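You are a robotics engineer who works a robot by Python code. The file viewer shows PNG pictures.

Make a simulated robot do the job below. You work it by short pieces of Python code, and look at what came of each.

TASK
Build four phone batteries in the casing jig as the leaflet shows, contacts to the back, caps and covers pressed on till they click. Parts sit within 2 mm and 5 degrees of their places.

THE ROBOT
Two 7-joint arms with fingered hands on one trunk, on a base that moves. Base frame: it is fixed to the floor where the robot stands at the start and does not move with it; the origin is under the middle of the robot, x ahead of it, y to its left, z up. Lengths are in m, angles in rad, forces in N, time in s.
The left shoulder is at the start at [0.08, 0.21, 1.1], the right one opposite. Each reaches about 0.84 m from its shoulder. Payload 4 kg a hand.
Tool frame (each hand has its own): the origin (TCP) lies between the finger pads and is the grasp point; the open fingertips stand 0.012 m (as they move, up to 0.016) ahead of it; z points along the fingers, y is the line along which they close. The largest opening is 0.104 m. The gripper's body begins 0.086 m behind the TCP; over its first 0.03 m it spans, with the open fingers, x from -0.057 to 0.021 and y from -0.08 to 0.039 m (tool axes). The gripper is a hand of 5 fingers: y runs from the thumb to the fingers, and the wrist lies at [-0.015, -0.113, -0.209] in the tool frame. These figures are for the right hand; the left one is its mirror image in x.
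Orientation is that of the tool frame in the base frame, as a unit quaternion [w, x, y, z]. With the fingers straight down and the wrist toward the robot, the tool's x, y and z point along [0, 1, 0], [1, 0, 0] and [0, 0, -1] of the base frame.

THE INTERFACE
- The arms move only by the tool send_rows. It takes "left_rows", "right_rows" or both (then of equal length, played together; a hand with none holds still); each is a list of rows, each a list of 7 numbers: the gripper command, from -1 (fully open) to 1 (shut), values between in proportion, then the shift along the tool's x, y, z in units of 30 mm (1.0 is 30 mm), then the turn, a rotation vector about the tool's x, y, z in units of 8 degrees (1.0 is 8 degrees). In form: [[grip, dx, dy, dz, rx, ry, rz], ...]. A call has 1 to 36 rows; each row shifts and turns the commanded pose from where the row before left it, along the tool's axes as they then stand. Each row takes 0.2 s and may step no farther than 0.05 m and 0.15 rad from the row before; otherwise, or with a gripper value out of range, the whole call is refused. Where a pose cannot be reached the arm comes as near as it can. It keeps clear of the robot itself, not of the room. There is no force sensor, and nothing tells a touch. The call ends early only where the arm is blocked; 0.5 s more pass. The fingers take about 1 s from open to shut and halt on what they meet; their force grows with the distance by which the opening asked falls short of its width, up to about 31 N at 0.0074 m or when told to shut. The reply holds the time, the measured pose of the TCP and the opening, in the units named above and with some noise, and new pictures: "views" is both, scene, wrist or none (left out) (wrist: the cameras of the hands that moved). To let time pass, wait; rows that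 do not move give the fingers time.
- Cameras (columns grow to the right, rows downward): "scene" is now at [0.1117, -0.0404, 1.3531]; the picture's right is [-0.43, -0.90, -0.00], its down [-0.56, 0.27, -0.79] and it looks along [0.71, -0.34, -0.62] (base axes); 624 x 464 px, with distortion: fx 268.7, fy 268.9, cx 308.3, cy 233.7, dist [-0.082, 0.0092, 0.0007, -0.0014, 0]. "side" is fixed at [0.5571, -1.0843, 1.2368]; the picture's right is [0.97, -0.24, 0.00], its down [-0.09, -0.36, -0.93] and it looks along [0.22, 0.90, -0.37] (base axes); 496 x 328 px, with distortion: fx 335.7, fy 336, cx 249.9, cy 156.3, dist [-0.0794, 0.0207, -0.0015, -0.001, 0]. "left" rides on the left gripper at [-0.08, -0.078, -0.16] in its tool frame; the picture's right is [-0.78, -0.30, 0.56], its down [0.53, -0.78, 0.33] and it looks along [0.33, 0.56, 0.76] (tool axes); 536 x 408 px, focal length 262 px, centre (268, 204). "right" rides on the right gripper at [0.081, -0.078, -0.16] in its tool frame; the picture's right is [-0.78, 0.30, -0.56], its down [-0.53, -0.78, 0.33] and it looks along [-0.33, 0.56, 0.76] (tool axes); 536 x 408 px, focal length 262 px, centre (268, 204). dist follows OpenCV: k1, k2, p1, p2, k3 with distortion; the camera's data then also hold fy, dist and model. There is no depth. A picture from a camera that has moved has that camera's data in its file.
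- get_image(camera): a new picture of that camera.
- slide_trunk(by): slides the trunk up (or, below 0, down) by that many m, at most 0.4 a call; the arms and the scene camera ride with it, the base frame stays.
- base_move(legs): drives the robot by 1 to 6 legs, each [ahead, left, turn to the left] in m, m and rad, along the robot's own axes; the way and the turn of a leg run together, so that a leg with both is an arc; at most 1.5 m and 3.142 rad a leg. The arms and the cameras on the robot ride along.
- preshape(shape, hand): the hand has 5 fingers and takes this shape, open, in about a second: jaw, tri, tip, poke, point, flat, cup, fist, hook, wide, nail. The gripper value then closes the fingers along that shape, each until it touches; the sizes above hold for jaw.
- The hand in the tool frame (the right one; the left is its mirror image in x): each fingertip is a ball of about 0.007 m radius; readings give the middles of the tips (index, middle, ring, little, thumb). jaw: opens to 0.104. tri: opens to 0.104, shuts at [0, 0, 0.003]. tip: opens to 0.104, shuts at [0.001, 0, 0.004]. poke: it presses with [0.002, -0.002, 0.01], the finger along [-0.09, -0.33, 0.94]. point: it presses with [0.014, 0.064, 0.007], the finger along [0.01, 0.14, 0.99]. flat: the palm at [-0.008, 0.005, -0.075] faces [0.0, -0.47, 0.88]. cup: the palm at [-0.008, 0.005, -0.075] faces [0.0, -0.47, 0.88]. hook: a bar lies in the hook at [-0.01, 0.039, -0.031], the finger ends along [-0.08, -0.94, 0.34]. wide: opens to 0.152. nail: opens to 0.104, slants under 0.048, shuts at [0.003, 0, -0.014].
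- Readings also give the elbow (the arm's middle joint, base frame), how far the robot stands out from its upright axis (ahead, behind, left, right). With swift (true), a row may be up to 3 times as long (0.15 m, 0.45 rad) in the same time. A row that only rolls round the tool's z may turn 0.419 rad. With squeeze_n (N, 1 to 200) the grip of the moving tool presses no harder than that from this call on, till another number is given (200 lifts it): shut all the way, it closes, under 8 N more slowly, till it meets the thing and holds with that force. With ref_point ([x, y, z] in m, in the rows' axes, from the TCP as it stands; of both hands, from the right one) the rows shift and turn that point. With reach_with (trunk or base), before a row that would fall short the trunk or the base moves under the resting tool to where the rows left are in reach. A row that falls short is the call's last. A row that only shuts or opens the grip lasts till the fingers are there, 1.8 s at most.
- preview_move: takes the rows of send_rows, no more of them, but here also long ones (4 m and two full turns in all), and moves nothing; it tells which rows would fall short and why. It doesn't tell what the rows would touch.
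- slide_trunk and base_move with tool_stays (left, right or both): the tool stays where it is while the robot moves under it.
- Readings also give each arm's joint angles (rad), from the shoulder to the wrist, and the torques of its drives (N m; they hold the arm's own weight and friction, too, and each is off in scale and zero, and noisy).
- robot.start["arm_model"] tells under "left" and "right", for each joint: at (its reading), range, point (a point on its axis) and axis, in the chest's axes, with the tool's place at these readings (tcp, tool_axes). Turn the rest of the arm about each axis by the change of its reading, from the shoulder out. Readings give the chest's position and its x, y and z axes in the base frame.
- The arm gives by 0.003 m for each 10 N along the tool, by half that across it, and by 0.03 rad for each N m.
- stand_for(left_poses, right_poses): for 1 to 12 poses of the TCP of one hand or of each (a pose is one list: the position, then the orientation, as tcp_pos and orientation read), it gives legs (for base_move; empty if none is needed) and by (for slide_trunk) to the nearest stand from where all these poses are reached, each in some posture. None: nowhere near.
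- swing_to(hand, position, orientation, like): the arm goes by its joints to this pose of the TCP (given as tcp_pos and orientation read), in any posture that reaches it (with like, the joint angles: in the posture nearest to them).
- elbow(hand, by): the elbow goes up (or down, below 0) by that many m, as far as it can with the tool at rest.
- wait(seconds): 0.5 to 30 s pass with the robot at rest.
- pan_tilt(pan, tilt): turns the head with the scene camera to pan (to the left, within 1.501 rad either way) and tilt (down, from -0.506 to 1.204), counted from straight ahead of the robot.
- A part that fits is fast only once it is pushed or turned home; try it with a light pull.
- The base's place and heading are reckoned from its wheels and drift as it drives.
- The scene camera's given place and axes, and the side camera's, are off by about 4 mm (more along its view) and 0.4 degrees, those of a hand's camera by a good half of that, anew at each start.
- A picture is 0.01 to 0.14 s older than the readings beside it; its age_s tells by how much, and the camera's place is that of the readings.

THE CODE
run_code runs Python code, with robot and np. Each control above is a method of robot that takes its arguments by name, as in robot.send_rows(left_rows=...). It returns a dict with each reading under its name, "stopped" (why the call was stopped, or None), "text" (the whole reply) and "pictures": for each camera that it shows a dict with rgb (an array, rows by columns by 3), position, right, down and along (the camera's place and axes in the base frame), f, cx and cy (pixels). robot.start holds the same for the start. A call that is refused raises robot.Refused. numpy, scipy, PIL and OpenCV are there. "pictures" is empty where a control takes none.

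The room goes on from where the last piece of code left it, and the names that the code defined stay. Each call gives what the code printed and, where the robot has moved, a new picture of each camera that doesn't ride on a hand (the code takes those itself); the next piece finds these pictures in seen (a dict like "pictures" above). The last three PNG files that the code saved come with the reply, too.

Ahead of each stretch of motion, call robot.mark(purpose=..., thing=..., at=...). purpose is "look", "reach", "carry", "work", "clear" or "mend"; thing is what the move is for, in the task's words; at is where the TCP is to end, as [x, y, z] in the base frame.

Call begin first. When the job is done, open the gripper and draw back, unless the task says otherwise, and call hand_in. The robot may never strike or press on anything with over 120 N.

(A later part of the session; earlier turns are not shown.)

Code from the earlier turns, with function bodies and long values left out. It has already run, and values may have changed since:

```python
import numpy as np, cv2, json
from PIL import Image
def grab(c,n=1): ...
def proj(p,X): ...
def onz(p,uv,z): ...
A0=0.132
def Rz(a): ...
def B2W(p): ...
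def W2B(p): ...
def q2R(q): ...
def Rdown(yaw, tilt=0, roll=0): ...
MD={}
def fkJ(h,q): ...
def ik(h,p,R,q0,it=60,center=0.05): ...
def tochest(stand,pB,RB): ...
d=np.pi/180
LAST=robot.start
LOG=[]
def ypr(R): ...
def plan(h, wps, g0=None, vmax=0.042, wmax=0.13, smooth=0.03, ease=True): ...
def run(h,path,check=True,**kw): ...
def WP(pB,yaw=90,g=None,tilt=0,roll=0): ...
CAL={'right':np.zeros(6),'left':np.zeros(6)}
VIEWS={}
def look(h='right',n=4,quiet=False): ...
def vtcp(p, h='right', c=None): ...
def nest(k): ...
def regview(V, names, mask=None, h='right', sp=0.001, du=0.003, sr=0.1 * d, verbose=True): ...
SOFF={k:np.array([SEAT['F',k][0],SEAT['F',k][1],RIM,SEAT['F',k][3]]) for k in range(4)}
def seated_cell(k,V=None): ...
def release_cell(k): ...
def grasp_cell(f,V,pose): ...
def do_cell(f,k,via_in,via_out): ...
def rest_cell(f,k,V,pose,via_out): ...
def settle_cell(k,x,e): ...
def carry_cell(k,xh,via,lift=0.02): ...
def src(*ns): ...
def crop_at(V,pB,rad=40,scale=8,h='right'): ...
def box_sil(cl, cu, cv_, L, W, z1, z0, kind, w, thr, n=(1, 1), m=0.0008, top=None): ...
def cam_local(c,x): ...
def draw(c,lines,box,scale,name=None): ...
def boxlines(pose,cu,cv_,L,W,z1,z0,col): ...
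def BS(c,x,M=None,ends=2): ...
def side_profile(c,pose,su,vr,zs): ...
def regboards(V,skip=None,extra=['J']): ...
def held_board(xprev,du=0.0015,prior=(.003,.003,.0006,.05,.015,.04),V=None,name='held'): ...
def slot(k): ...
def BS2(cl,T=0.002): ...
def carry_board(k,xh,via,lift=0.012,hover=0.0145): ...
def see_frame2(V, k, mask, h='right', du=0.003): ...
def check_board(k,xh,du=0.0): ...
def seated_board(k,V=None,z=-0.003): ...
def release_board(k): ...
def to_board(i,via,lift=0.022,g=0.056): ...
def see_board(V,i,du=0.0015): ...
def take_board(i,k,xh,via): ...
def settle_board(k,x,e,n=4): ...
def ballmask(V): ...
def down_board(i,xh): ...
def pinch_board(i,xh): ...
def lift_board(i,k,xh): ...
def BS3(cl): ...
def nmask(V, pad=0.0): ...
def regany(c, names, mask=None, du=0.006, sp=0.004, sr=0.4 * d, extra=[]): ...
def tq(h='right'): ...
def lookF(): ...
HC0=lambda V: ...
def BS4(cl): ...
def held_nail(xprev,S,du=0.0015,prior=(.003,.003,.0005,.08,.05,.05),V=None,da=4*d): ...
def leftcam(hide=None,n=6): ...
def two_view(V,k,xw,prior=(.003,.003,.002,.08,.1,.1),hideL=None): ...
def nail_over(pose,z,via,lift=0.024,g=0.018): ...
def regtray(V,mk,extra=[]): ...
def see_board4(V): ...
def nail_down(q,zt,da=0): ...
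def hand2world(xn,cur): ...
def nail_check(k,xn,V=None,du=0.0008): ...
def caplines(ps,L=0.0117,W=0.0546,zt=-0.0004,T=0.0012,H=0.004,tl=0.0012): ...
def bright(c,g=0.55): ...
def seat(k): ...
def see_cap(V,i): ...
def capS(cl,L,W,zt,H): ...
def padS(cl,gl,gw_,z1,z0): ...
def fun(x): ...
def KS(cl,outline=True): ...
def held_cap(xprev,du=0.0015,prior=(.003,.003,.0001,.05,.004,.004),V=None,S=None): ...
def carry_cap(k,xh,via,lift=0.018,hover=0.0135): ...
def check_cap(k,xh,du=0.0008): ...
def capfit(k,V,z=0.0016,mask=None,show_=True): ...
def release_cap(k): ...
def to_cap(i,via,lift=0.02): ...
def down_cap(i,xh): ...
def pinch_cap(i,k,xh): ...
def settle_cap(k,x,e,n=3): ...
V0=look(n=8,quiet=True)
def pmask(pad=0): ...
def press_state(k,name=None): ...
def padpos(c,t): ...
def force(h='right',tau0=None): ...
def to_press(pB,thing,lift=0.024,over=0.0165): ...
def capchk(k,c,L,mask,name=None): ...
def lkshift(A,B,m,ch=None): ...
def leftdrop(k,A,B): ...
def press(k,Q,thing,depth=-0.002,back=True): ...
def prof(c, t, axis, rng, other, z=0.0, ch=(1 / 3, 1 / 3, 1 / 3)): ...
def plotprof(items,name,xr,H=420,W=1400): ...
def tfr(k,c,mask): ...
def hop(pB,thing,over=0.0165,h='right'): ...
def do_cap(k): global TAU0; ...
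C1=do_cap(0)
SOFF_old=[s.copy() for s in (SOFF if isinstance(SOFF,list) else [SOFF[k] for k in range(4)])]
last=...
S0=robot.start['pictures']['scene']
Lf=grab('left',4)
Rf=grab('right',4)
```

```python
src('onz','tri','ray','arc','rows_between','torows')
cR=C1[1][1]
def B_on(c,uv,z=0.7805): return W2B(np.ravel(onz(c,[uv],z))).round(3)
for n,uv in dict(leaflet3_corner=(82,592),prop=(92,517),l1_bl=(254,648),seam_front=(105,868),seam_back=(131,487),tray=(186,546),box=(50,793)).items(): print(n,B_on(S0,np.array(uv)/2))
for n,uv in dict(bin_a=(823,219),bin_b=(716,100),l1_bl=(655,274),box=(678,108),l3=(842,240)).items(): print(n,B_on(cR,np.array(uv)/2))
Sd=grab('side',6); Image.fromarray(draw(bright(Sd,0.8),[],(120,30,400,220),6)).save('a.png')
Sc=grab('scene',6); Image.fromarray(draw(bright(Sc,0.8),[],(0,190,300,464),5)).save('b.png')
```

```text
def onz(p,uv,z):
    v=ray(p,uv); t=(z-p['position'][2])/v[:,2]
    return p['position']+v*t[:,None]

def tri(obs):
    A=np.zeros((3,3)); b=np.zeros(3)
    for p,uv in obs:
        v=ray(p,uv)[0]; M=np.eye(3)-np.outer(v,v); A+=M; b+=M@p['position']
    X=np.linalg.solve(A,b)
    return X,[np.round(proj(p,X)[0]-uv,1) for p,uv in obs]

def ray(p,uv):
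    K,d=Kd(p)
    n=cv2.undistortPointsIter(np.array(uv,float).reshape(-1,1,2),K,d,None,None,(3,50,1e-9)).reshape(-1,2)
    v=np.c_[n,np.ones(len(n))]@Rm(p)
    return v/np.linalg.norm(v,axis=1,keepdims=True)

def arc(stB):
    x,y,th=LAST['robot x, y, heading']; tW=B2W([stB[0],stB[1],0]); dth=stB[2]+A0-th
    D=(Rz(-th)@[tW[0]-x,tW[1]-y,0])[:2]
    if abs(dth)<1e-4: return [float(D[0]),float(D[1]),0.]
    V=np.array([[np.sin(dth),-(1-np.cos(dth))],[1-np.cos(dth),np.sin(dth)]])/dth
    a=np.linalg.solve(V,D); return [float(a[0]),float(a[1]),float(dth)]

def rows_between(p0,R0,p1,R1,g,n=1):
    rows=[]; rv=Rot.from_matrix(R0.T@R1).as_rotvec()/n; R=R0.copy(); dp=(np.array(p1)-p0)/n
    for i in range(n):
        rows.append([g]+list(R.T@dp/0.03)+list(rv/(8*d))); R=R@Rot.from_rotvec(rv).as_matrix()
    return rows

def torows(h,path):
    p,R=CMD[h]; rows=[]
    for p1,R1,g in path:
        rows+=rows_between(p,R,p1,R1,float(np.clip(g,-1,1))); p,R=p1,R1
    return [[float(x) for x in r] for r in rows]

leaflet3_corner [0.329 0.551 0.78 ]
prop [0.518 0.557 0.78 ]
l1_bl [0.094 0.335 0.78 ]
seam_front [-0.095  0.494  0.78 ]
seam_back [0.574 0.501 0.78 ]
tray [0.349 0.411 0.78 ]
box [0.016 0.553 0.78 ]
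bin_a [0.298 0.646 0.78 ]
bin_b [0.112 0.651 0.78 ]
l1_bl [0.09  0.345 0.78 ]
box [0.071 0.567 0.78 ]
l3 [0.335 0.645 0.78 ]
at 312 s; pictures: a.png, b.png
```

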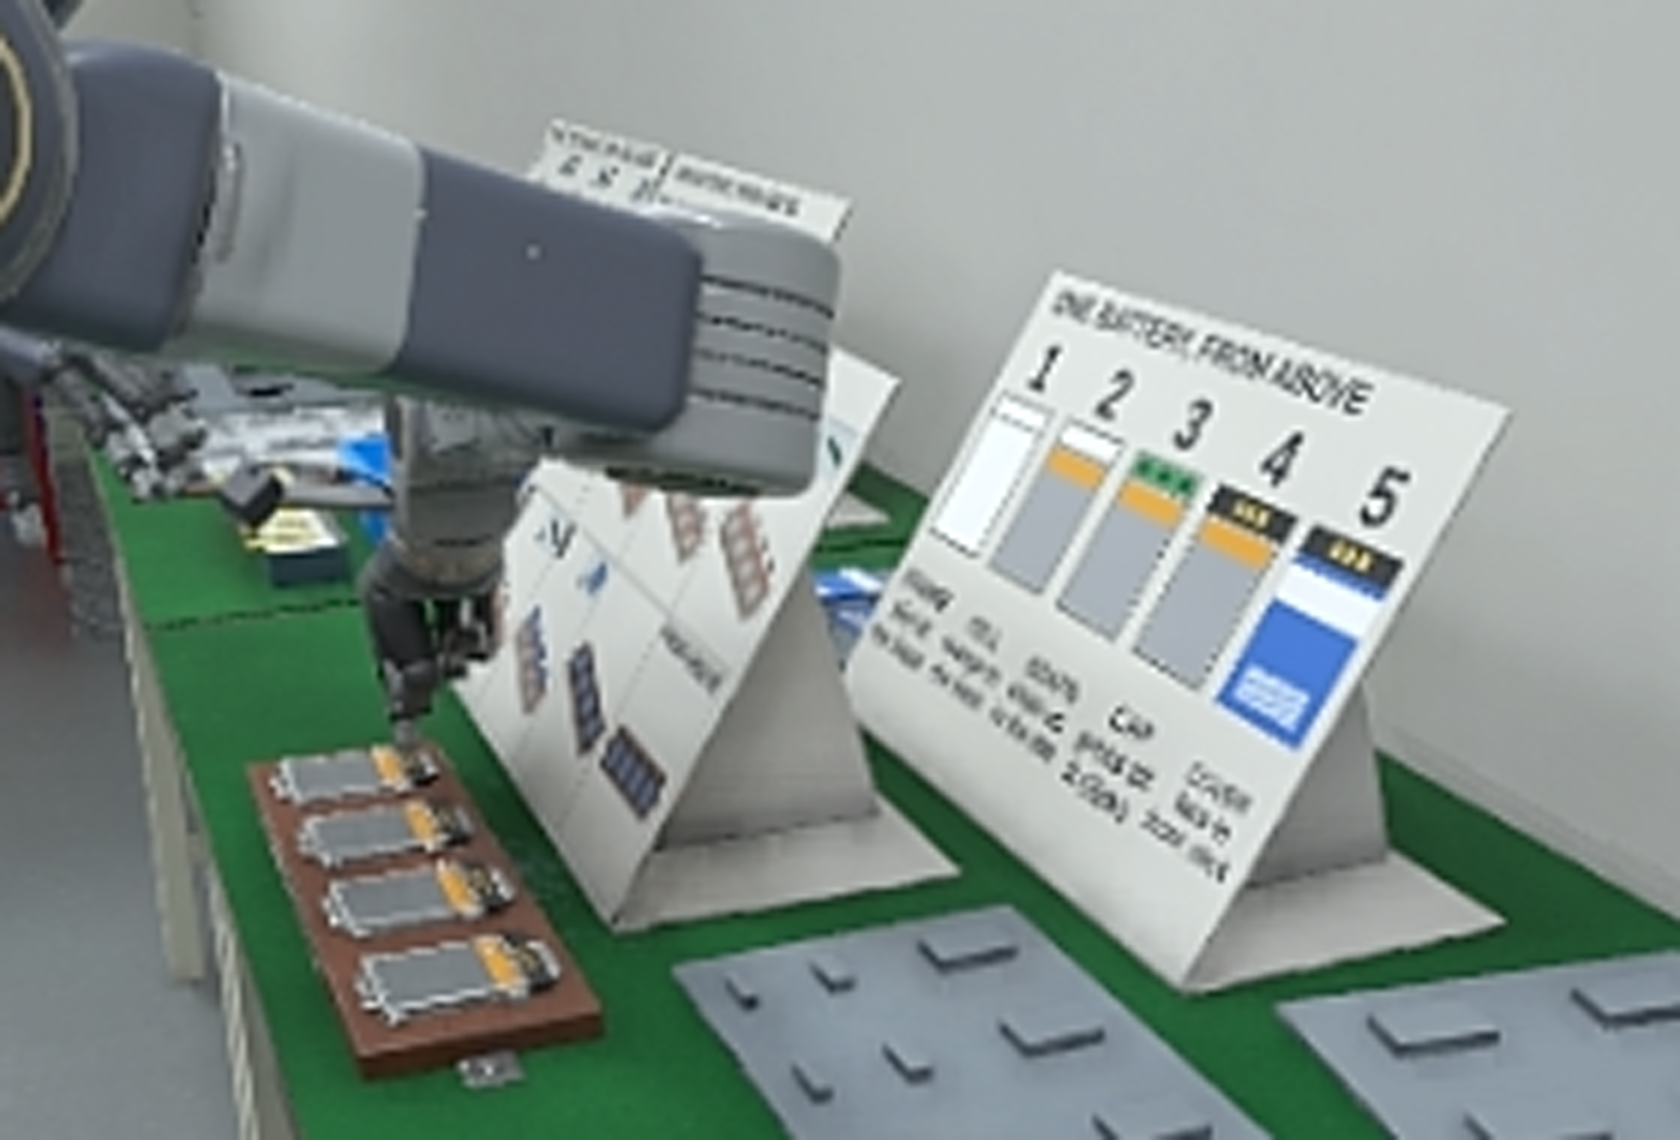

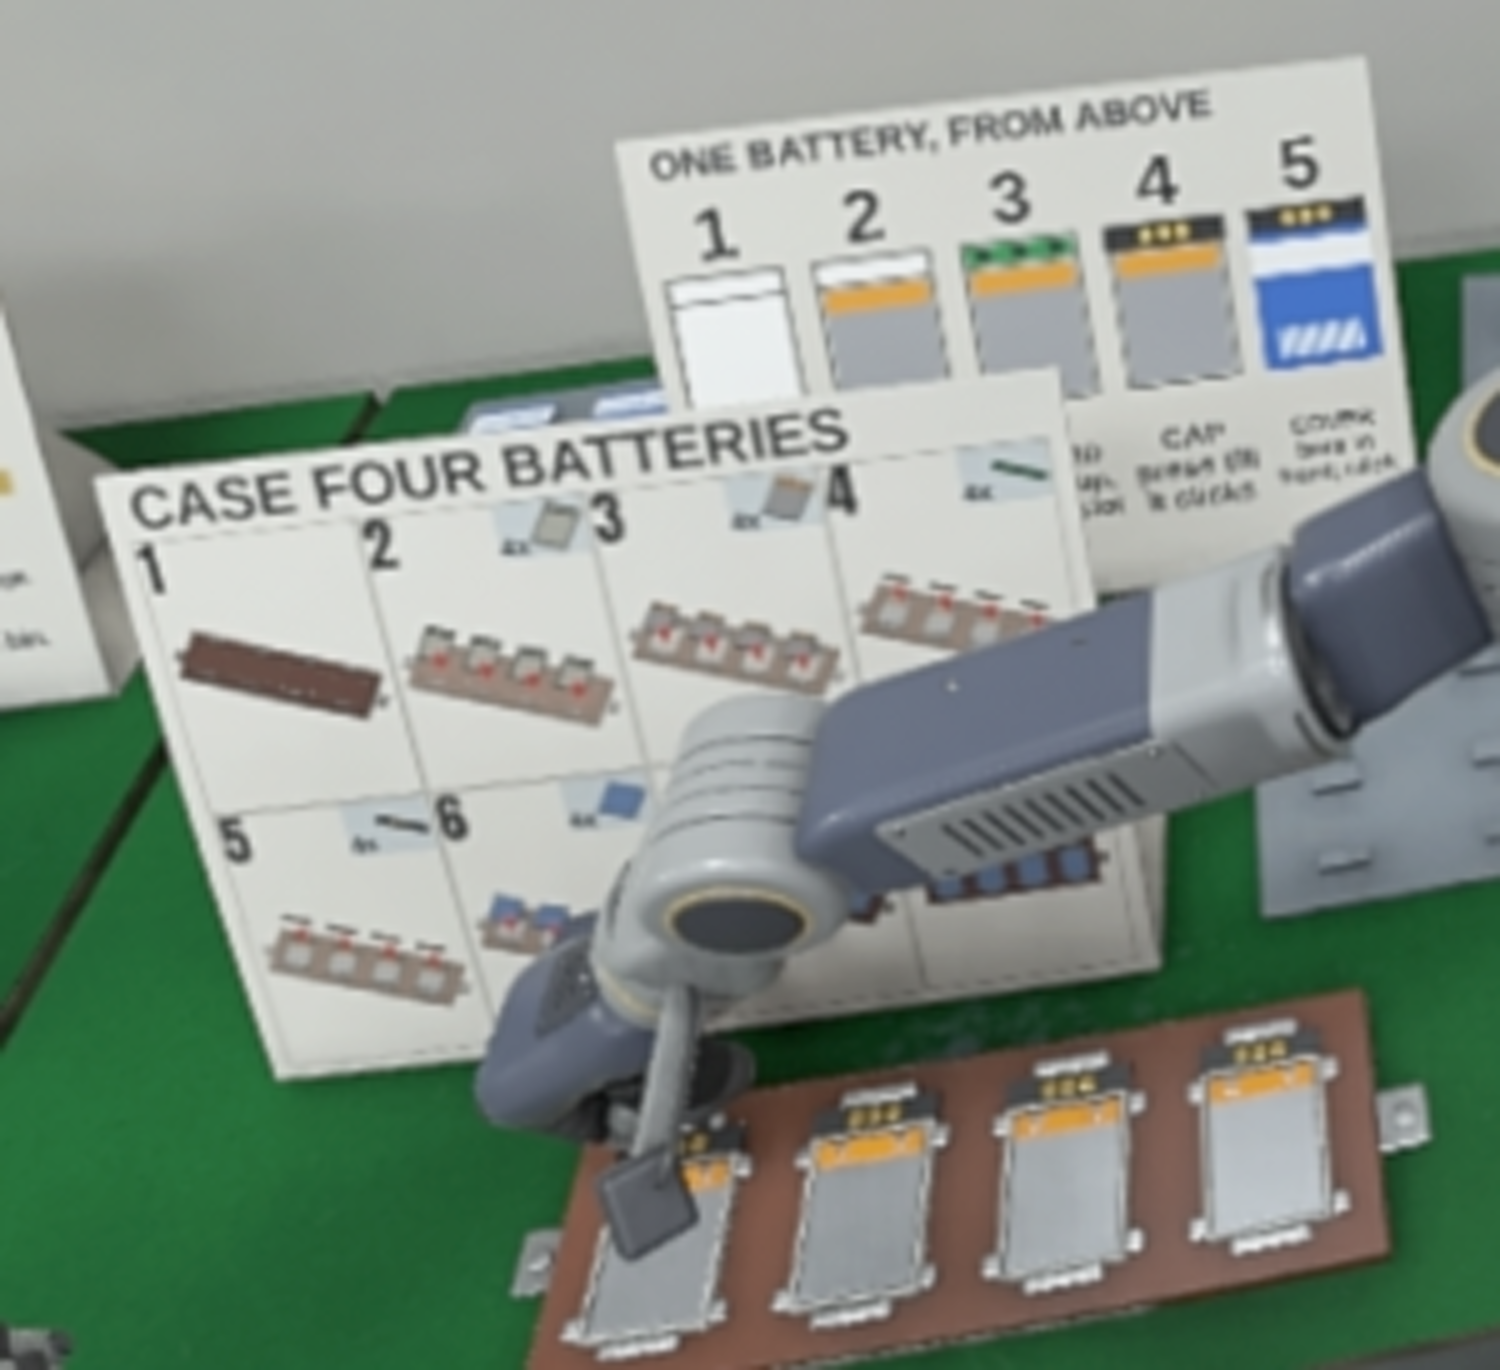

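```python
def leaf_pts(u0,v0,v1,H=0.268,step=0.01):
    h=np.arange(0,H+1e-6,step*0.86); v=np.linspace(v0,v1,int((v1-v0)/step)+1); hh,vv=np.meshgrid(h,v)
    P=[np.c_[u0+0.58*hh.ravel(),vv.ravel(),0.7805+hh.ravel()]]
    vm=(v0+v1)/2; hh,vv=np.meshgrid(np.arange(0,0.19,0.01),np.linspace(v0+0.08,v1-0.08,25)); P.append(np.c_[u0+0.195-0.45*hh.ravel(),vv.ravel(),0.7805+hh.ravel()])
    return np.vstack(P)
from scipy.spatial import cKDTree
OBS={'L1':leaf_pts(0.085,-0.079,0.346),'L2':leaf_pts(0.31,-0.24,0.19),'L3':leaf_pts(0.328,0.55,0.98),
     'bin':np.array([[u,v,z] for u in np.arange(0.09,0.32,0.02) for v in np.arange(0.63,0.8,0.02) for z in (0.8,0.84,0.88)]),
     'box':np.array([[u,v,0.83] for u in np.arange(0.0,0.08,0.01) for v in np.arange(0.55,0.75,0.02)])}
KD={k:cKDTree(v) for k,v in OBS.items()}
def hand_balls(h):
    s=1 if h=='right' else -1
    Bs=[([0,0.034,0.003],0.009),([0.009,0.036,0.003],0.009),([-0.009,0.036,0.003],0.009),([0,-0.036,0.003],0.011),([0.009,0.052,-0.025],0.013),([-0.009,0.052,-0.025],0.013),([0,-0.045,-0.025],0.015),
        ([0.008,0.045,-0.06],0.018),([-0.015,0.045,-0.06],0.018),([-0.042,0.03,-0.06],0.018),([-0.04,-0.005,-0.058],0.015),([0,-0.04,-0.06],0.022),
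        ([0.002,0.015,-0.095],0.024),([-0.035,0.015,-0.095],0.024),([0,-0.03,-0.11],0.026),([-0.033,-0.03,-0.11],0.026),([-0.015,-0.06,-0.145],0.042),([-0.015,-0.09,-0.18],0.046),([0.081,-0.078,-0.16],0.03),([0.04,-0.085,-0.17],0.018)]
    return np.array([[s*b[0][0],b[0][1],b[0][2],b[1]] for b in Bs])
HB={h:hand_balls(h) for h in ('left','right')}
def body(h,q,st):
    p,R,J,pts=fkJ(h,q); u,v,hd,z=st; Rc=Rz(hd); c=np.array([u,v,z]); T=lambda X:np.array(X)@Rc.T+c
    sh=pts[1]; el=elbow_pt(h,q,pts); wr=p+R@[0.015 if h=='left' else -0.015,-0.113,-0.209]
    out={'upper':(T([sh+(el-sh)*s for s in np.linspace(0.3,1,6)]),0.06),'elbow':(T([el]),0.078),'fore':(T([el+(wr-el)*s for s in np.linspace(0.1,0.9,8)]),0.055),'wrist':(T([wr]),0.068),
         'hand':(T(p+HB[h][:,:3]@R.T),HB[h][:,3])}
    return out
def elbow_pt(h,q,pts): return pts[3]
def clear(h,q,st):
    best=(9,'','')
    for part,(P,r) in body(h,q,st).items():
        for n,k in KD.items():
            dd=(k.query(P)[0]-r).min()
            if dd<best[0]: best=(round(dd,3),part,n)
    return best
for h in ('left','right'):
    q=np.array(LAST[h+'_joint angles']); C=np.array(LAST['chest axes']).T; pts=fkJ(h,q)[3]; p,R=fkJ(h,q)[:2]
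    print(h,(C.T@(np.array(LAST[h+'_elbow'])-LAST['chest position'])).round(3),pts.round(3).tolist(),(p+R@[0.015 if h=='left' else -0.015,-0.113,-0.209]).round(3))
st=(-0.33,-0.208,15*d,1.2); print(clear('right',np.array(LAST['right_joint angles']),st))
x,y,th=LAST['robot x, y, heading']; Ls=[]
im=bright(Sd,0.7)['rgb'].astype(np.uint8).copy(); im=cv2.resize(im,None,fx=3,fy=3)
for dx,col in ((0,(255,0,0)),(-0.1,(0,255,0)),(-0.2,(0,0,255)),(0.1,(255,255,0))):
    P=np.array([[x+dx*np.cos(th),y+dx*np.sin(th),z] for z in np.arange(0.3,1.31,0.1)])
    for u in proj(Sd,P): cv2.circle(im,(int(u[0]*3),int(u[1]*3)),4,col,-1)
Image.fromarray(im).save('a.png')
```

```text
left [0.334 0.347 0.071] [[0.077, 0.212, 0.07], [0.078, 0.212, -0.0], [0.153, 0.259, 0.018], [0.334, 0.352, 0.073], [0.298, 0.419, 0.01], [0.259, 0.578, -0.112], [0.284, 0.525, -0.15]] [ 0.259  0.577 -0.112]
right [ 0.359 -0.177 -0.101] [[0.077, -0.208, 0.071], [0.078, -0.208, 0.001], [0.161, -0.192, -0.029], [0.36, -0.173, -0.096], [0.365, -0.077, -0.117], [0.416, 0.113, -0.172], [0.427, 0.154, -0.227]] [ 0.416  0.113 -0.172]
(np.float64(0.045), 'hand', 'L1')
at 312 s; pictures: a.png
```

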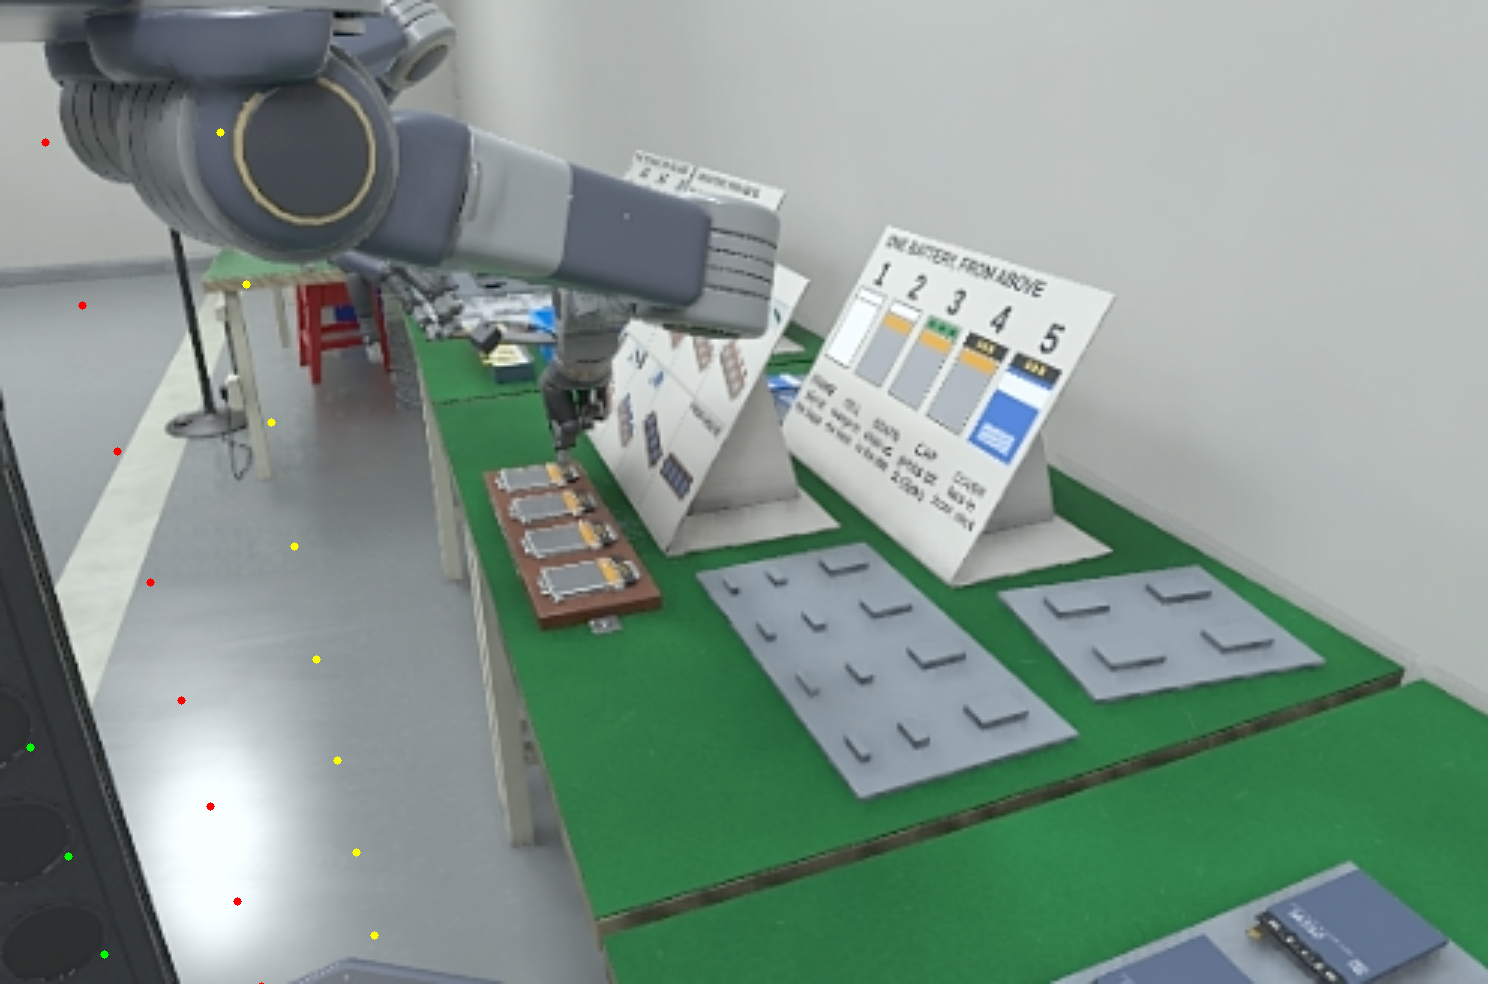

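```python
from scipy.spatial.transform import Slerp
def simpath(h,q,st,wps,center=0.03,step=0.03,verbose=True):
    out=[]; p0,y0=wps[0]; q=ik(h,*tochest(st,p0,Rdown(y0*d)),q,it=120,center=center)[0]
    for p1,y1 in wps:
        n=max(1,int(np.ceil(max(np.linalg.norm(np.array(p1)-p0)/step,abs(y1-y0)/6)))); worst=(9,); mm=9; me=0; dq=0
        for i in range(1,n+1):
            s=i/n; q1,err,m,pts=ik(h,*tochest(st,np.array(p0)*(1-s)+np.array(p1)*s,Rdown((y0*(1-s)+y1*s)*d)),q,it=12,center=center)
            dq=max(dq,np.abs(q1-q).max()); q=q1; c_=clear(h,q,st); worst=min(worst,c_); mm=min(mm,m); me=max(me,err)
        out.append((worst[0],mm,me,dq))
        if verbose: print(np.round(p1,3),y1,'q',q.round(2),'elbow',body(h,q,st)['elbow'][0][0].round(2),'clear',float(worst[0]),worst[1:],'margin %.2f err %.4f dq %.2f'%(mm,me,dq))
        p0,y0=p1,y1
    return q,np.array(out)
CV=[(0.39,0.365),(0.39,0.283),(0.49,0.365),(0.495,0.285)]
def trip(cv,k):
    t=nest(k)[:2]+[-0.006,0]
    return [((0.27,0.44,0.84),-90),((cv[0]-0.01,cv[1]+0.01,0.835),-90),((cv[0],cv[1],0.798),-90),((cv[0]-0.01,cv[1]+0.01,0.835),-90),((0.27,0.44,0.84),-90),((0.06,0.45,0.835),-90),((0.0,0.38,0.83),-90),((-0.009,0.25,0.83),-90),((t[0],t[1],0.83),-90),((t[0],t[1],0.808),-90),((t[0],t[1],0.83),-90),((-0.009,0.25,0.83),-90),((0.0,0.38,0.83),-90),((0.06,0.45,0.835),-90)]
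stC=(-0.139,0.152,-25*d,1.28)
q=np.array([1.2,1.3,1.9,1.3,-2.0,-1.0,1.5])
q,o=simpath('left',q,stC,trip(CV[1],3)+trip(CV[2],0))
```

```text
[0.27 0.44 0.84] -90 q [ 0.52  1.37  2.22  1.43 -1.46 -1.56  3.  ] elbow [0.32 0.32 1.23] clear 0.086 ('hand', 'L1') margin 0.00 err 0.0262 dq 0.01
[0.38  0.293 0.835] -90 q [ 0.25  1.54  2.51  1.33 -1.51 -1.25  3.  ] elbow [0.31 0.24 1.29] clear 0.045 ('hand', 'L2') margin 0.00 err 0.1467 dq 0.05
[0.39  0.283 0.798] -90 q [ 0.27  1.44  2.55  1.19 -1.5  -1.19  3.  ] elbow [0.31 0.25 1.26] clear 0.04 ('hand', 'L2') margin 0.00 err 0.1592 dq 0.07
[0.38  0.293 0.835] -90 q [ 0.25  1.54  2.51  1.33 -1.51 -1.25  3.  ] elbow [0.31 0.24 1.29] clear 0.041 ('hand', 'L2') margin 0.00 err 0.1523 dq 0.07
[0.27 0.44 0.84] -90 q [ 0.53  1.38  2.23  1.43 -1.48 -1.54  3.  ] elbow [0.32 0.32 1.24] clear 0.065 ('hand', 'L2') margin 0.00 err 0.1263 dq 0.05
[0.06  0.45  0.835] -90 q [ 0.81  1.15  2.19  1.76 -1.44 -1.57  2.41] elbow [0.29 0.4  1.17] clear 0.04 ('hand', 'L1') margin 0.00 err 0.0006 dq 0.09
[0.   0.38 0.83] -90 q [ 0.83  1.06  2.36  1.95 -1.32 -1.47  2.13] elbow [0.28 0.4  1.15] clear 0.04 ('elbow', 'L1') margin 0.20 err 0.0000 dq 0.07
[-0.009  0.25   0.83 ] -90 q [ 0.53  1.07  2.57  2.21 -0.92 -1.34  1.93] elbow [0.29 0.33 1.15] clear 0.029 ('fore', 'L1') margin 0.00 err 0.1464 dq 0.10
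[-0.008 -0.129  0.83 ] -90 q [-1.33  1.92  2.57  1.74  0.12 -0.4   3.  ] elbow [-0.04  0.04  1.4 ] clear -0.016 ('hand', 'L1') margin 0.00 err 0.5174 dq 1.16
[-0.008 -0.129  0.808] -90 q [-1.33  1.85  2.57  1.68  0.12 -0.41  3.  ] elbow [-0.05  0.04  1.38] clear -0.007 ('hand', 'L1') margin 0.00 err 0.3212 dq 0.07
[-0.008 -0.129  0.83 ] -90 q [-1.33  1.92  2.57  1.74  0.12 -0.4   3.  ] elbow [-0.04  0.04  1.4 ] clear -0.008 ('hand', 'L1') margin 0.00 err 0.3183 dq 0.07
[-0.009  0.25   0.83 ] -90 q [-1.87  1.62  2.57  2.31  2.86 -1.55  3.  ] elbow [-0.19  0.1   1.31] clear -0.01 ('hand', 'L1') margin 0.00 err 0.9617 dq 1.29
[0.   0.38 0.83] -90 q [-1.87  1.43  2.57  2.3   2.86 -1.75  3.  ] elbow [-0.19  0.1   1.26] clear 0.123 ('wrist', 'L1') margin 0.00 err 1.0092 dq 0.05
[0.06  0.45  0.835] -90 q [-1.87  1.35  2.57  2.37  2.86 -1.68  3.  ] elbow [-0.19  0.1   1.23] clear 0.117 ('wrist', 'L1') margin 0.00 err 1.0177 dq 0.04
[0.27 0.44 0.84] -90 q [-1.87  0.94  2.57  2.57  2.86 -0.57  3.  ] elbow [-0.16  0.13  1.12] clear 0.118 ('wrist', 'L1') margin 0.00 err 1.0102 dq 0.34
[0.48  0.375 0.835] -90 q [-1.87 -0.67  2.57  1.37  2.86  2.01  1.57] elbow [0.13 0.45 1.03] clear 0.035 ('fore', 'L1') margin 0.00 err 0.8799 dq 1.77
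[0.49  0.365 0.798] -90 q [-1.87 -0.64  2.57  1.29  2.86  2.01  1.62] elbow [0.12 0.44 1.03] clear 0.026 ('hand', 'bin') margin 0.00 err 0.5387 dq 0.04
[0.48  0.375 0.835] -90 q [-1.87 -0.67  2.57  1.37  2.86  2.01  1.56] elbow [0.13 0.45 1.03] clear 0.033 ('hand', 'L3') margin 0.00 err 0.5307 dq 0.04
[0.27 0.44 0.84] -90 q [-1.84 -0.34  2.57  1.83  2.86  2.01  1.18] elbow [0.07 0.38 0.99] clear 0.025 ('fore', 'L1') margin 0.00 err 0.4990 dq 0.07
[0.06  0.45  0.835] -90 q [-0.64 -0.02  2.44  1.88  2.86  2.01  0.18] elbow [0.01 0.3  0.98] clear 0.008 ('hand', 'box') margin 0.00 err 0.3655 dq 0.24
[0.   0.38 0.83] -90 q [ 0.62  0.88  2.31  1.95  1.99  1.7  -0.93] elbow [0.26 0.34 1.1 ] clear -0.051 ('elbow', 'L1') margin 0.00 err 0.1462 dq 0.66
[-0.009  0.25   0.83 ] -90 q [ 0.53  1.07  2.57  2.21  2.22  1.34 -1.21] elbow [0.29 0.33 1.15] clear 0.004 ('elbow', 'L1') margin 0.00 err 0.1461 dq 0.13
[-0.01   0.126  0.83 ] -90 q [-1.44  1.48  2.57  2.29  2.86  1.32  0.22] elbow [-0.08  0.03  1.27] clear -0.008 ('hand', 'L1') margin 0.00 err 0.3929 dq 0.70
[-0.01   0.126  0.808] -90 q [-1.7   1.35  2.57  2.17  2.86  1.26  0.49] elbow [-0.15  0.07  1.23] clear 0.025 ('hand', 'L1') margin 0.00 err 0.1762 dq 0.27
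[-0.01   0.126  0.83 ] -90 q [-1.82  1.38  2.57  2.23  2.86  1.27  0.61] elbow [-0.18  0.09  1.24] clear 0.05 ('hand', 'L1') margin 0.00 err 0.1570 dq 0.12
[-0.009  0.25   0.83 ] -90 q [-0.24  0.98  2.57  2.26  2.57  1.77 -0.75] elbow [0.22 0.14 1.13] clear -0.009 ('hand', 'L1') margin 0.00 err 0.2773 dq 0.45
[0.   0.38 0.83] -90 q [ 0.78  1.03  2.35  1.95  1.85  1.52 -1.  ] elbow [0.27 0.39 1.14] clear -0.008 ('elbow', 'L1') margin 0.00 err 0.1014 dq 0.45
[0.06  0.45  0.835] -90 q [ 0.84  1.18  2.21  1.76  1.67  1.54 -0.73] elbow [0.29 0.41 1.18] clear 0.043 ('elbow', 'L1') margin 0.25 err 0.0000 dq 0.07
at 312 s; pictures: none, as the robot has not moved
```

```python
print(MD['left']['at'],MD['right']['at']); print(MD['left']['ax'].round(2)); print(MD['right']['ax'].round(2))
qr=np.array([1.22,1.299,-1.88,1.058,2.183,-1.072,-1.583]); pr,Rr_,_,ptr=fkJ('right',qr); My=np.diag([1,-1,1.]); pl=My@pr; Rl=My@Rr_@np.diag([-1,1,1.])
rng=np.random.default_rng(0); sols=[]
for i in range(60):
    q,err,m,pts=ik('left',pl,Rl,rng.uniform(MD['left']['lo'],MD['left']['hi']),it=80)
    if err<1e-3: sols.append((round(np.linalg.norm(pts[3]-My@ptr[3]),3),q.round(2).tolist(),round(m,2)))
for s in sorted(sols)[:14]: print(s)
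```

```text
[-0.8203   1.47253  0.43494  1.43676 -0.91682 -2.01376 -0.13614] [ 1.39155  1.35507 -0.45955  1.62036  1.28404 -2.01324 -0.06946]
[[-0.    0.    1.  ]
 [-0.73 -0.68 -0.  ]
 [-0.68  0.73  0.1 ]
 [-0.64 -0.65  0.42]
 [-0.45 -0.12 -0.88]
 [ 0.11 -0.99  0.08]
 [-0.6   0.    0.8 ]]
[[ 0.   -0.   -1.  ]
 [-0.98 -0.18 -0.  ]
 [ 0.17 -0.96 -0.21]
 [-0.87 -0.25  0.43]
 [ 0.46 -0.06  0.89]
 [-0.06 -1.   -0.04]
 [ 0.6  -0.   -0.8 ]]
(np.float64(0.051), [1.25, 1.15, -1.63, 1.07, -1.26, 1.2, 1.65], np.float64(0.62))
(np.float64(0.057), [1.25, 1.13, -1.6, 1.07, -1.29, 1.22, 1.65], np.float64(0.61))
(np.float64(0.063), [1.25, 1.11, -1.57, 1.07, -1.32, 1.24, 1.66], np.float64(0.61))
(np.float64(0.067), [1.25, 1.1, -1.55, 1.07, -1.34, 1.25, 1.66], np.float64(0.61))
(np.float64(0.074), [1.25, 1.08, -1.51, 1.07, -1.39, 1.27, 1.67], np.float64(0.62))
(np.float64(0.074), [1.25, 1.08, -1.51, 1.07, -1.38, 1.27, 1.67], np.float64(0.62))
(np.float64(0.085), [1.25, 1.05, -1.46, 1.07, -1.44, 1.3, 1.67], np.float64(0.62))
(np.float64(0.087), [1.25, 1.04, -1.44, 1.07, -1.45, 1.31, 1.67], np.float64(0.62))
(np.float64(0.088), [1.25, 1.04, -1.44, 1.07, -1.46, 1.31, 1.67], np.float64(0.62))
(np.float64(0.089), [1.25, 1.03, -1.43, 1.07, -1.46, 1.32, 1.67], np.float64(0.62))
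(np.float64(0.113), [1.23, 0.96, -1.29, 1.07, 1.55, -1.39, -1.46], np.float64(0.62))
(np.float64(0.116), [1.22, 0.95, -1.27, 1.07, 1.53, -1.4, -1.46], np.float64(0.6))
(np.float64(0.118), [1.22, 0.95, -1.26, 1.07, 1.52, -1.41, -1.46], np.float64(0.6))
(np.float64(0.123), [1.22, 0.93, -1.23, 1.07, 1.5, -1.42, -1.47], np.float64(0.58))
at 312 s; pictures: none, as the robot has not moved
```

```python
q=np.array([1.2,1.3,-1.9,1.3,2.0,-1.0,-1.5])
q,o=simpath('left',q,stC,trip(CV[1],3)+trip(CV[2],0),center=0.01)
```

```text
[0.27 0.44 0.84] -90 q [ 1.87  1.35 -2.2   1.43  2.18 -1.01 -1.91] elbow [0.05 0.61 1.23] clear 0.087 ('hand', 'L1') margin 0.00 err 0.0046 dq 0.01
[0.38  0.293 0.835] -90 q [ 1.43  1.17 -1.96  1.31  1.97 -0.93 -1.48] elbow [0.16 0.55 1.17] clear 0.044 ('hand', 'L2') margin 0.04 err 0.0000 dq 0.08
[0.39  0.283 0.798] -90 q [ 1.36  1.05 -1.91  1.18  1.91 -0.94 -1.53] elbow [0.16 0.53 1.14] clear 0.039 ('hand', 'L2') margin 0.47 err 0.0000 dq 0.07
[0.38  0.293 0.835] -90 q [ 1.45  1.11 -1.88  1.31  1.87 -0.99 -1.45] elbow [0.15 0.55 1.15] clear 0.04 ('hand', 'L2') margin 0.42 err 0.0000 dq 0.07
[0.27 0.44 0.84] -90 q [ 1.87  1.29 -2.13  1.43  2.08 -1.07 -1.87] elbow [0.04 0.6  1.21] clear 0.049 ('hand', 'L1') margin 0.00 err 0.0219 dq 0.14
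[0.06  0.45  0.835] -90 q [ 1.87  1.7  -2.57  1.9   2.6  -0.59 -2.59] elbow [0.05 0.61 1.33] clear -0.015 ('hand', 'L1') margin 0.00 err 0.2123 dq 0.16
[0.   0.38 0.83] -90 q [ 1.87  1.68 -2.57  2.27  2.37 -0.23 -2.66] elbow [0.05 0.61 1.33] clear -0.011 ('hand', 'L1') margin 0.00 err 0.3521 dq 0.11
[-0.009  0.25   0.83 ] -90 q [ 1.87  1.53 -2.57  2.57  2.09  0.69 -2.82] elbow [0.05 0.61 1.28] clear -0.006 ('hand', 'L1') margin 0.00 err 0.5899 dq 0.32
[-0.008 -0.129  0.83 ] -90 q [-0.21  0.92 -1.87  1.54 -2.81  0.92 -2.08] elbow [0.23 0.18 1.1 ] clear -0.054 ('elbow', 'L1') margin 0.00 err 0.8921 dq 3.39
[-0.008 -0.129  0.808] -90 q [-0.22  0.9  -1.9   1.48 -2.85  0.87 -2.04] elbow [0.22 0.18 1.1 ] clear -0.023 ('elbow', 'L1') margin 0.01 err 0.0000 dq 0.06
[-0.008 -0.129  0.83 ] -90 q [-0.22  0.95 -1.9   1.54 -2.8   0.91 -2.03] elbow [0.23 0.17 1.11] clear -0.012 ('elbow', 'L1') margin 0.06 err 0.0000 dq 0.06
[-0.009  0.25   0.83 ] -90 q [-1.7   0.99 -2.57  2.23 -2.72  1.85  0.4 ] elbow [-0.11  0.09  1.13] clear -0.013 ('elbow', 'L1') margin 0.00 err 0.2070 dq 0.30
[0.   0.38 0.83] -90 q [-1.87  0.39 -2.54  1.96 -2.76  2.01  0.29] elbow [-0.06  0.21  1.01] clear 0.06 ('hand', 'box') margin 0.00 err 0.1158 dq 0.17
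[0.06  0.45  0.835] -90 q [-1.87  0.   -2.57  1.8  -2.86  2.01  0.3 ] elbow [0.02 0.29 0.98] clear -0.0 ('hand', 'box') margin 0.00 err 0.1646 dq 0.10
[0.27 0.44 0.84] -90 q [-1.87 -0.17 -2.57  1.59 -2.72  2.01  0.94] elbow [0.05 0.33 0.98] clear 0.01 ('hand', 'box') margin 0.00 err 0.2562 dq 0.09
[0.48  0.375 0.835] -90 q [-1.87 -0.26 -2.57  1.43 -2.54  1.82  1.37] elbow [0.07 0.35 0.99] clear 0.008 ('hand', 'bin') margin 0.00 err 0.4529 dq 0.08
[0.49  0.365 0.798] -90 q [-1.87 -0.21 -2.57  1.36 -2.53  1.7   1.34] elbow [0.06 0.34 0.98] clear 0.002 ('hand', 'bin') margin 0.00 err 0.4762 dq 0.06
[0.48  0.375 0.835] -90 q [-1.87 -0.26 -2.57  1.43 -2.54  1.82  1.37] elbow [0.07 0.35 0.99] clear 0.007 ('hand', 'bin') margin 0.00 err 0.4649 dq 0.06
[0.27 0.44 0.84] -90 q [-1.87 -0.17 -2.57  1.59 -2.72  2.01  0.94] elbow [0.05 0.33 0.98] clear 0.014 ('hand', 'bin') margin 0.00 err 0.4255 dq 0.08
[0.06  0.45  0.835] -90 q [-1.87  0.   -2.57  1.8  -2.86  2.01  0.3 ] elbow [0.02 0.29 0.98] clear 0.01 ('hand', 'box') margin 0.00 err 0.2405 dq 0.09
[0.   0.38 0.83] -90 q [-1.87  0.39 -2.54  1.96 -2.76  2.01  0.29] elbow [-0.06  0.21  1.01] clear -0.0 ('hand', 'box') margin 0.00 err 0.1511 dq 0.10
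[-0.009  0.25   0.83 ] -90 q [-1.87  1.01 -2.57  2.22 -2.61  1.79  0.52] elbow [-0.15  0.11  1.14] clear 0.073 ('hand', 'L1') margin 0.00 err 0.1503 dq 0.13
[-0.01   0.126  0.83 ] -90 q [-0.81  1.36 -2.57  2.21 -2.86  1.39 -0.39] elbow [0.13 0.03 1.23] clear 0.142 ('elbow', 'L1') margin 0.00 err 0.2193 dq 0.26
[-0.01   0.126  0.808] -90 q [-0.8   1.31 -2.57  2.14 -2.86  1.36 -0.39] elbow [0.13 0.04 1.22] clear 0.127 ('elbow', 'L1') margin 0.00 err 0.1465 dq 0.07
[-0.01   0.126  0.83 ] -90 q [-0.77  1.35 -2.57  2.2  -2.86  1.39 -0.42] elbow [0.14 0.04 1.23] clear 0.134 ('elbow', 'L1') margin 0.00 err 0.1315 dq 0.07
[-0.009  0.25   0.83 ] -90 q [-1.71  0.99 -2.57  2.23 -2.71  1.85  0.4 ] elbow [-0.11  0.09  1.13] clear 0.153 ('elbow', 'L1') margin 0.00 err 0.2065 dq 0.23
[0.   0.38 0.83] -90 q [-1.87  0.39 -2.54  1.96 -2.76  2.01  0.29] elbow [-0.06  0.21  1.01] clear 0.06 ('hand', 'box') margin 0.00 err 0.1158 dq 0.16
[0.06  0.45  0.835] -90 q [-1.87  0.   -2.57  1.8  -2.86  2.01  0.3 ] elbow [0.02 0.29 0.98] clear -0.0 ('hand', 'box') margin 0.00 err 0.1646 dq 0.10
at 312 s; pictures: none, as the robot has not moved
```

```python
stP=(-0.14,0.15,-15*d,1.25); stQ=(-0.38,0.15,-15*d,1.25)
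EX=np.array([0.335,0.44,0.845])
q=np.array([1.6,1.2,-1.9,1.3,2.0,-1.0,-1.7])
for cv in CV:
    print('cover',cv); q1,o=simpath('left',q,stP,[(EX,-90),((cv[0]-0.015,cv[1]+0.015,0.835),-90),((cv[0],cv[1],0.798),-90),(EX,-90)],center=0.01)
print('nests'); E2=EX-[0.24,0,0]
for k in (3,0):
    t=nest(k)[:2]+[-0.006,0]; simpath('left',q1,stQ,[(E2,-90),((0.03,0.42,0.84),-90),((-0.005,0.33,0.835),-90),((t[0],t[1],0.83),-90),((t[0],t[1],0.808),-90),((-0.005,0.33,0.835),-90),((0.03,0.42,0.84),-90),(E2,-90)],center=0.01)
def swivel_scan(st,pB,yaw=-90,h='left'):
    p,R=tochest(st,pB,Rdown(yaw*d)); res=[]
    for q3 in np.arange(-2.5,-0.2,0.3):
        q=np.array([1.0,1.1,q3,0.8,-q3,-1.1,-1.6])
        for _ in range(6): q[2]=q3; q,err,m,pts=ik(h,p,R,q,it=10,center=0)
        if err<1e-3: res.append((round(q[2],2),body(h,q,st)['elbow'][0][0].round(2).tolist(),float(clear(h,q,st)[0]),clear(h,q,st)[1],round(m,2)))
    for r in res: print('  ',r)
for cv in (CV[1],CV[3]): print(cv); swivel_scan(stP,(cv[0],cv[1],0.798))
```

```text
cover (0.39, 0.365)
[0.335 0.44  0.845] -90 q [ 1.52  1.04 -1.6   1.25  1.72 -1.4  -1.65] elbow [0.05 0.59 1.1 ] clear 0.054 ('wrist', 'L3') margin 0.34 err 0.0000 dq 0.00
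[0.375 0.38  0.835] -90 q [ 1.32  1.01 -1.55  1.19  1.69 -1.32 -1.55] elbow [0.1  0.57 1.09] clear 0.03 ('wrist', 'L3') margin 0.41 err 0.0000 dq 0.07
[0.39  0.365 0.798] -90 q [ 1.22  0.95 -1.53  1.05  1.67 -1.27 -1.61] elbow [0.11 0.54 1.07] clear 0.017 ('wrist', 'L3') margin 0.60 err 0.0000 dq 0.07
[0.335 0.44  0.845] -90 q [ 1.52  1.   -1.54  1.25  1.67 -1.44 -1.64] elbow [0.05 0.58 1.09] clear 0.016 ('wrist', 'L3') margin 0.34 err 0.0000 dq 0.08
cover (0.39, 0.283)
[0.335 0.44  0.845] -90 q [ 1.52  1.04 -1.6   1.25  1.72 -1.4  -1.65] elbow [0.05 0.59 1.1 ] clear 0.054 ('wrist', 'L3') margin 0.34 err 0.0000 dq 0.00
[0.375 0.298 0.835] -90 q [ 1.21  0.96 -1.57  1.3   1.61 -1.22 -1.34] elbow [0.12 0.55 1.08] clear 0.048 ('hand', 'L2') margin 0.39 err 0.0000 dq 0.08
[0.39  0.283 0.798] -90 q [ 1.1   0.91 -1.54  1.15  1.59 -1.16 -1.41] elbow [0.13 0.52 1.06] clear 0.038 ('hand', 'L2') margin 0.71 err 0.0000 dq 0.08
[0.335 0.44  0.845] -90 q [ 1.52  0.99 -1.53  1.25  1.65 -1.45 -1.64] elbow [0.05 0.58 1.08] clear 0.04 ('wrist', 'L3') margin 0.35 err 0.0000 dq 0.09
cover (0.49, 0.365)
[0.335 0.44  0.845] -90 q [ 1.52  1.04 -1.6   1.25  1.72 -1.4  -1.65] elbow [0.05 0.59 1.1 ] clear 0.054 ('wrist', 'L3') margin 0.34 err 0.0000 dq 0.00
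[0.475 0.38  0.835] -90 q [ 0.9   1.11 -1.36  0.6   1.79 -1.38 -1.75] elbow [0.19 0.51 1.11] clear -0.022 ('wrist', 'L3') margin 0.44 err 0.0000 dq 0.15
[0.49  0.365 0.798] -90 q [ 0.72  1.09 -1.3   0.34  1.81 -1.35 -1.88] elbow [0.22 0.47 1.11] clear -0.004 ('wrist', 'L3') margin 0.30 err 0.0000 dq 0.15
[0.335 0.44  0.845] -90 q [ 1.52  0.96 -1.48  1.25  1.61 -1.49 -1.64] elbow [0.05 0.57 1.08] clear -0.022 ('wrist', 'L3') margin 0.35 err 0.0000 dq 0.25
cover (0.495, 0.285)
[0.335 0.44  0.845] -90 q [ 1.52  1.04 -1.6   1.25  1.72 -1.4  -1.65] elbow [0.05 0.59 1.1 ] clear 0.054 ('wrist', 'L3') margin 0.34 err 0.0000 dq 0.00
[0.48  0.3   0.835] -90 q [ 0.81  1.08 -1.36  0.72  1.76 -1.28 -1.57] elbow [0.2  0.49 1.1 ] clear 0.016 ('wrist', 'L3') margin 0.44 err 0.0000 dq 0.12
[0.495 0.285 0.798] -90 q [ 0.64  1.06 -1.3   0.47  1.77 -1.25 -1.7 ] elbow [0.22 0.45 1.1 ] clear 0.037 ('elbow', 'L1') margin 0.43 err 0.0000 dq 0.14
[0.335 0.44  0.845] -90 q [ 1.52  0.95 -1.47  1.25  1.59 -1.49 -1.64] elbow [0.05 0.57 1.07] clear 0.011 ('wrist', 'L3') margin 0.35 err 0.0000 dq 0.17
nests
[0.095 0.44  0.845] -90 q [ 1.52  0.96 -1.48  1.25  1.61 -1.48 -1.64] elbow [-0.19  0.57  1.08] clear 0.043 ('hand', 'L1') margin 0.35 err 0.0000 dq 0.00
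[0.03 0.42 0.84] -90 q [ 1.78  0.89 -1.64  1.52  1.54 -1.47 -1.58] elbow [-0.26  0.57  1.06] clear 0.051 ('hand', 'L1') margin 0.09 err 0.0000 dq 0.10
[-0.005  0.33   0.835] -90 q [ 1.84  0.85 -1.88  1.78  1.43 -1.29 -1.34] elbow [-0.27  0.56  1.06] clear 0.068 ('hand', 'L1') margin 0.03 err 0.0000 dq 0.07
[-0.008 -0.129  0.83 ] -90 q [-0.06  0.81 -1.24  1.17  0.9  -0.89 -0.25] elbow [-0.04  0.29  1.04] clear 0.085 ('hand', 'L1') margin 0.08 err 0.0000 dq 0.16
[-0.008 -0.129  0.808] -90 q [-0.07  0.78 -1.24  1.12  0.91 -0.84 -0.29] elbow [-0.05  0.28  1.03] clear 0.087 ('hand', 'L1') margin 1.08 err 0.0000 dq 0.06
[-0.005  0.33   0.835] -90 q [ 1.8   0.95 -1.93  1.78  1.51 -1.19 -1.33] elbow [-0.26  0.58  1.08] clear 0.076 ('hand', 'L1') margin 0.07 err 0.0000 dq 0.18
[0.03 0.42 0.84] -90 q [ 1.75  1.06 -1.8   1.52  1.72 -1.3  -1.59] elbow [-0.25  0.6   1.11] clear 0.068 ('hand', 'L1') margin 0.08 err 0.0000 dq 0.07
[0.095 0.44  0.845] -90 q [ 1.52  1.09 -1.66  1.25  1.79 -1.36 -1.66] elbow [-0.19  0.59  1.11] clear 0.043 ('hand', 'L1') margin 0.19 err 0.0000 dq 0.10
[0.095 0.44  0.845] -90 q [ 1.52  0.96 -1.48  1.25  1.61 -1.48 -1.64] elbow [-0.19  0.57  1.08] clear 0.043 ('hand', 'L1') margin 0.35 err 0.0000 dq 0.00
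[0.03 0.42 0.84] -90 q [ 1.78  0.89 -1.64  1.52  1.54 -1.47 -1.58] elbow [-0.26  0.57  1.06] clear 0.051 ('hand', 'L1') margin 0.09 err 0.0000 dq 0.10
[-0.005  0.33   0.835] -90 q [ 1.84  0.85 -1.88  1.78  1.43 -1.29 -1.34] elbow [-0.27  0.56  1.06] clear 0.068 ('hand', 'L1') margin 0.03 err 0.0000 dq 0.07
[-0.01   0.126  0.83 ] -90 q [ 1.21  0.66 -1.84  1.8   1.02 -1.07 -0.69] elbow [-0.16  0.5   1.02] clear 0.085 ('hand', 'L1') margin 0.08 err 0.0000 dq 0.12
[-0.01   0.126  0.808] -90 q [ 1.23  0.63 -1.89  1.75  1.02 -1.02 -0.74] elbow [-0.16  0.5   1.01] clear 0.075 ('hand', 'L1') margin 0.63 err 0.0000 dq 0.06
[-0.005  0.33   0.835] -90 q [ 1.75  1.04 -1.99  1.78  1.59 -1.09 -1.33] elbow [-0.25  0.6   1.1 ] clear 0.076 ('hand', 'L1') margin 0.11 err 0.0000 dq 0.11
[0.03 0.42 0.84] -90 q [ 1.73  1.12 -1.86  1.52  1.8  -1.23 -1.6 ] elbow [-0.24  0.61  1.13] clear 0.068 ('hand', 'L1') margin 0.11 err 0.0000 dq 0.07
[0.095 0.44  0.845] -90 q [ 1.51  1.13 -1.72  1.25  1.85 -1.32 -1.67] elbow [-0.18  0.6   1.12] clear 0.043 ('hand', 'L1') margin 0.21 err 0.0000 dq 0.10
(0.39, 0.283)
   (np.float64(-2.39), [0.23, 0.52, 1.23], 0.038, 'hand', np.float64(0.06))
   (np.float64(-2.15), [0.2, 0.54, 1.18], 0.038, 'hand', np.float64(0.42))
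   (np.float64(-1.89), [0.17, 0.55, 1.13], 0.038, 'hand', np.float64(0.68))
   (np.float64(-1.6), [0.14, 0.53, 1.07], 0.038, 'hand', np.float64(0.76))
   (np.float64(-1.3), [0.12, 0.5, 1.03], 0.038, 'hand', np.float64(0.7))
   (np.float64(-1.0), [0.11, 0.46, 1.0], 0.033, 'fore', np.float64(0.56))
   (np.float64(-0.7), [0.1, 0.42, 0.99], 0.015, 'fore', np.float64(0.46))
   (np.float64(-0.4), [0.1, 0.39, 0.98], -0.007, 'fore', np.float64(0.38))
(0.495, 0.285)
   (np.float64(-2.29), [0.26, 0.44, 1.18], 0.085, 'elbow', np.float64(0.0))
   (np.float64(-2.17), [0.26, 0.45, 1.17], 0.082, 'elbow', np.float64(0.14))
   (np.float64(-1.88), [0.24, 0.46, 1.15], 0.07, 'elbow', np.float64(0.43))
   (np.float64(-1.59), [0.23, 0.46, 1.12], 0.055, 'elbow', np.float64(0.43))
   (np.float64(-1.29), [0.22, 0.45, 1.1], 0.037, 'elbow', np.float64(0.43))
   (np.float64(-1.0), [0.22, 0.43, 1.08], 0.018, 'elbow', np.float64(0.43))
   (np.float64(-0.7), [0.21, 0.42, 1.06], -0.001, 'elbow', np.float64(0.43))
   (np.float64(-0.4), [0.21, 0.39, 1.05], -0.022, 'elbow', np.float64(0.43))
at 312 s; pictures: none, as the robot has not moved
```

```python
robot.mark(purpose='clear',thing='right hand away from the caps',at=B2W([0.198,-0.422,0.85]).tolist())
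run('right',plan('right',[WP([0.029,0.10,0.834],90,roll=-0.3),WP([0.0292,-0.1265,0.8334],90,roll=-0.3)],smooth=0.012))
V5=look(n=8,quiet=True); c5=regview(V5,['J'],pmask(1)); print(W2B(vtcp(c5)[0]))
print('before'); 
for k in range(4): capchk(k,c0_ if 'c0_' in globals() else regview(V0,['J'],pmask(1),verbose=False),None,pmask())
print('after')
for k in range(4): capchk(k,c5,None,pmask())
Image.fromarray(np.hstack([draw(bright(V0,0.7),[],(215,70,325,215),7),draw(bright(V5,0.7),[],(215,70,325,215),7)])).save('a.png')
```

```text
right t 314.1 B [ 0.0307 -0.1267  0.8329] ypr [89.88  0.18 -0.82] w 0.0002 err mm [ 1.5 -0.2 -0.5] rot [ 0.52  0.18 -0.12] q [0.688, 1.328, -2.026, 1.864, 1.192, -0.565, -0.01] chest z 1.1994
regview [ 0.1   0.63 -0.37 -0.06 -0.02 -0.01] sd [0.06 0.08 0.19] 115 0.201
[ 0.03068239 -0.12731718  0.8333265 ]
before
cap 1 frame [ 0.05 -0.62  1.3  -0.12] 77 pads at nominal [-0.    1.18  1.6   0.  ] 6 view slope [-0.4  -1.75]
cap 2 frame [ 0.38 -0.34  1.3   0.05] 74 pads at nominal [0.37 1.01 1.6  0.01] 12 view slope [-0.4 -1.3]
cap 3 frame [-0.39  0.11  1.3  -0.06] 78 pads at nominal [-0.19  0.67  1.6  -0.26] 12 view slope [-0.4  -0.85]
cap 4 frame [-0.34 -0.12  1.29 -0.26] 78 pads at nominal [-0.29  0.34  1.6   0.32] 10 view slope [-0.4  -0.39]
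after
cap 1 frame [-0.15 -0.74  1.3  -0.25] 77 pads at nominal [ 0.   -1.18  1.6   0.  ] 6 view slope [-0.4  -1.75]
cap 2 frame [ 0.43 -0.58  1.3   0.02] 73 pads at nominal [-0.44 -0.45  1.6   0.1 ] 12 view slope [-0.41 -1.3 ]
cap 3 frame [-0.56  0.24  1.31 -0.01] 75 pads at nominal [-0.32 -0.22  1.6  -0.19] 12 view slope [-0.4  -0.85]
cap 4 frame [-0.06  0.35  1.29 -0.  ] 76 pads at nominal [-0.35 -0.16  1.6   0.39] 10 view slope [-0.41 -0.4 ]
at 314 s; pictures: scene, side, a.png
```

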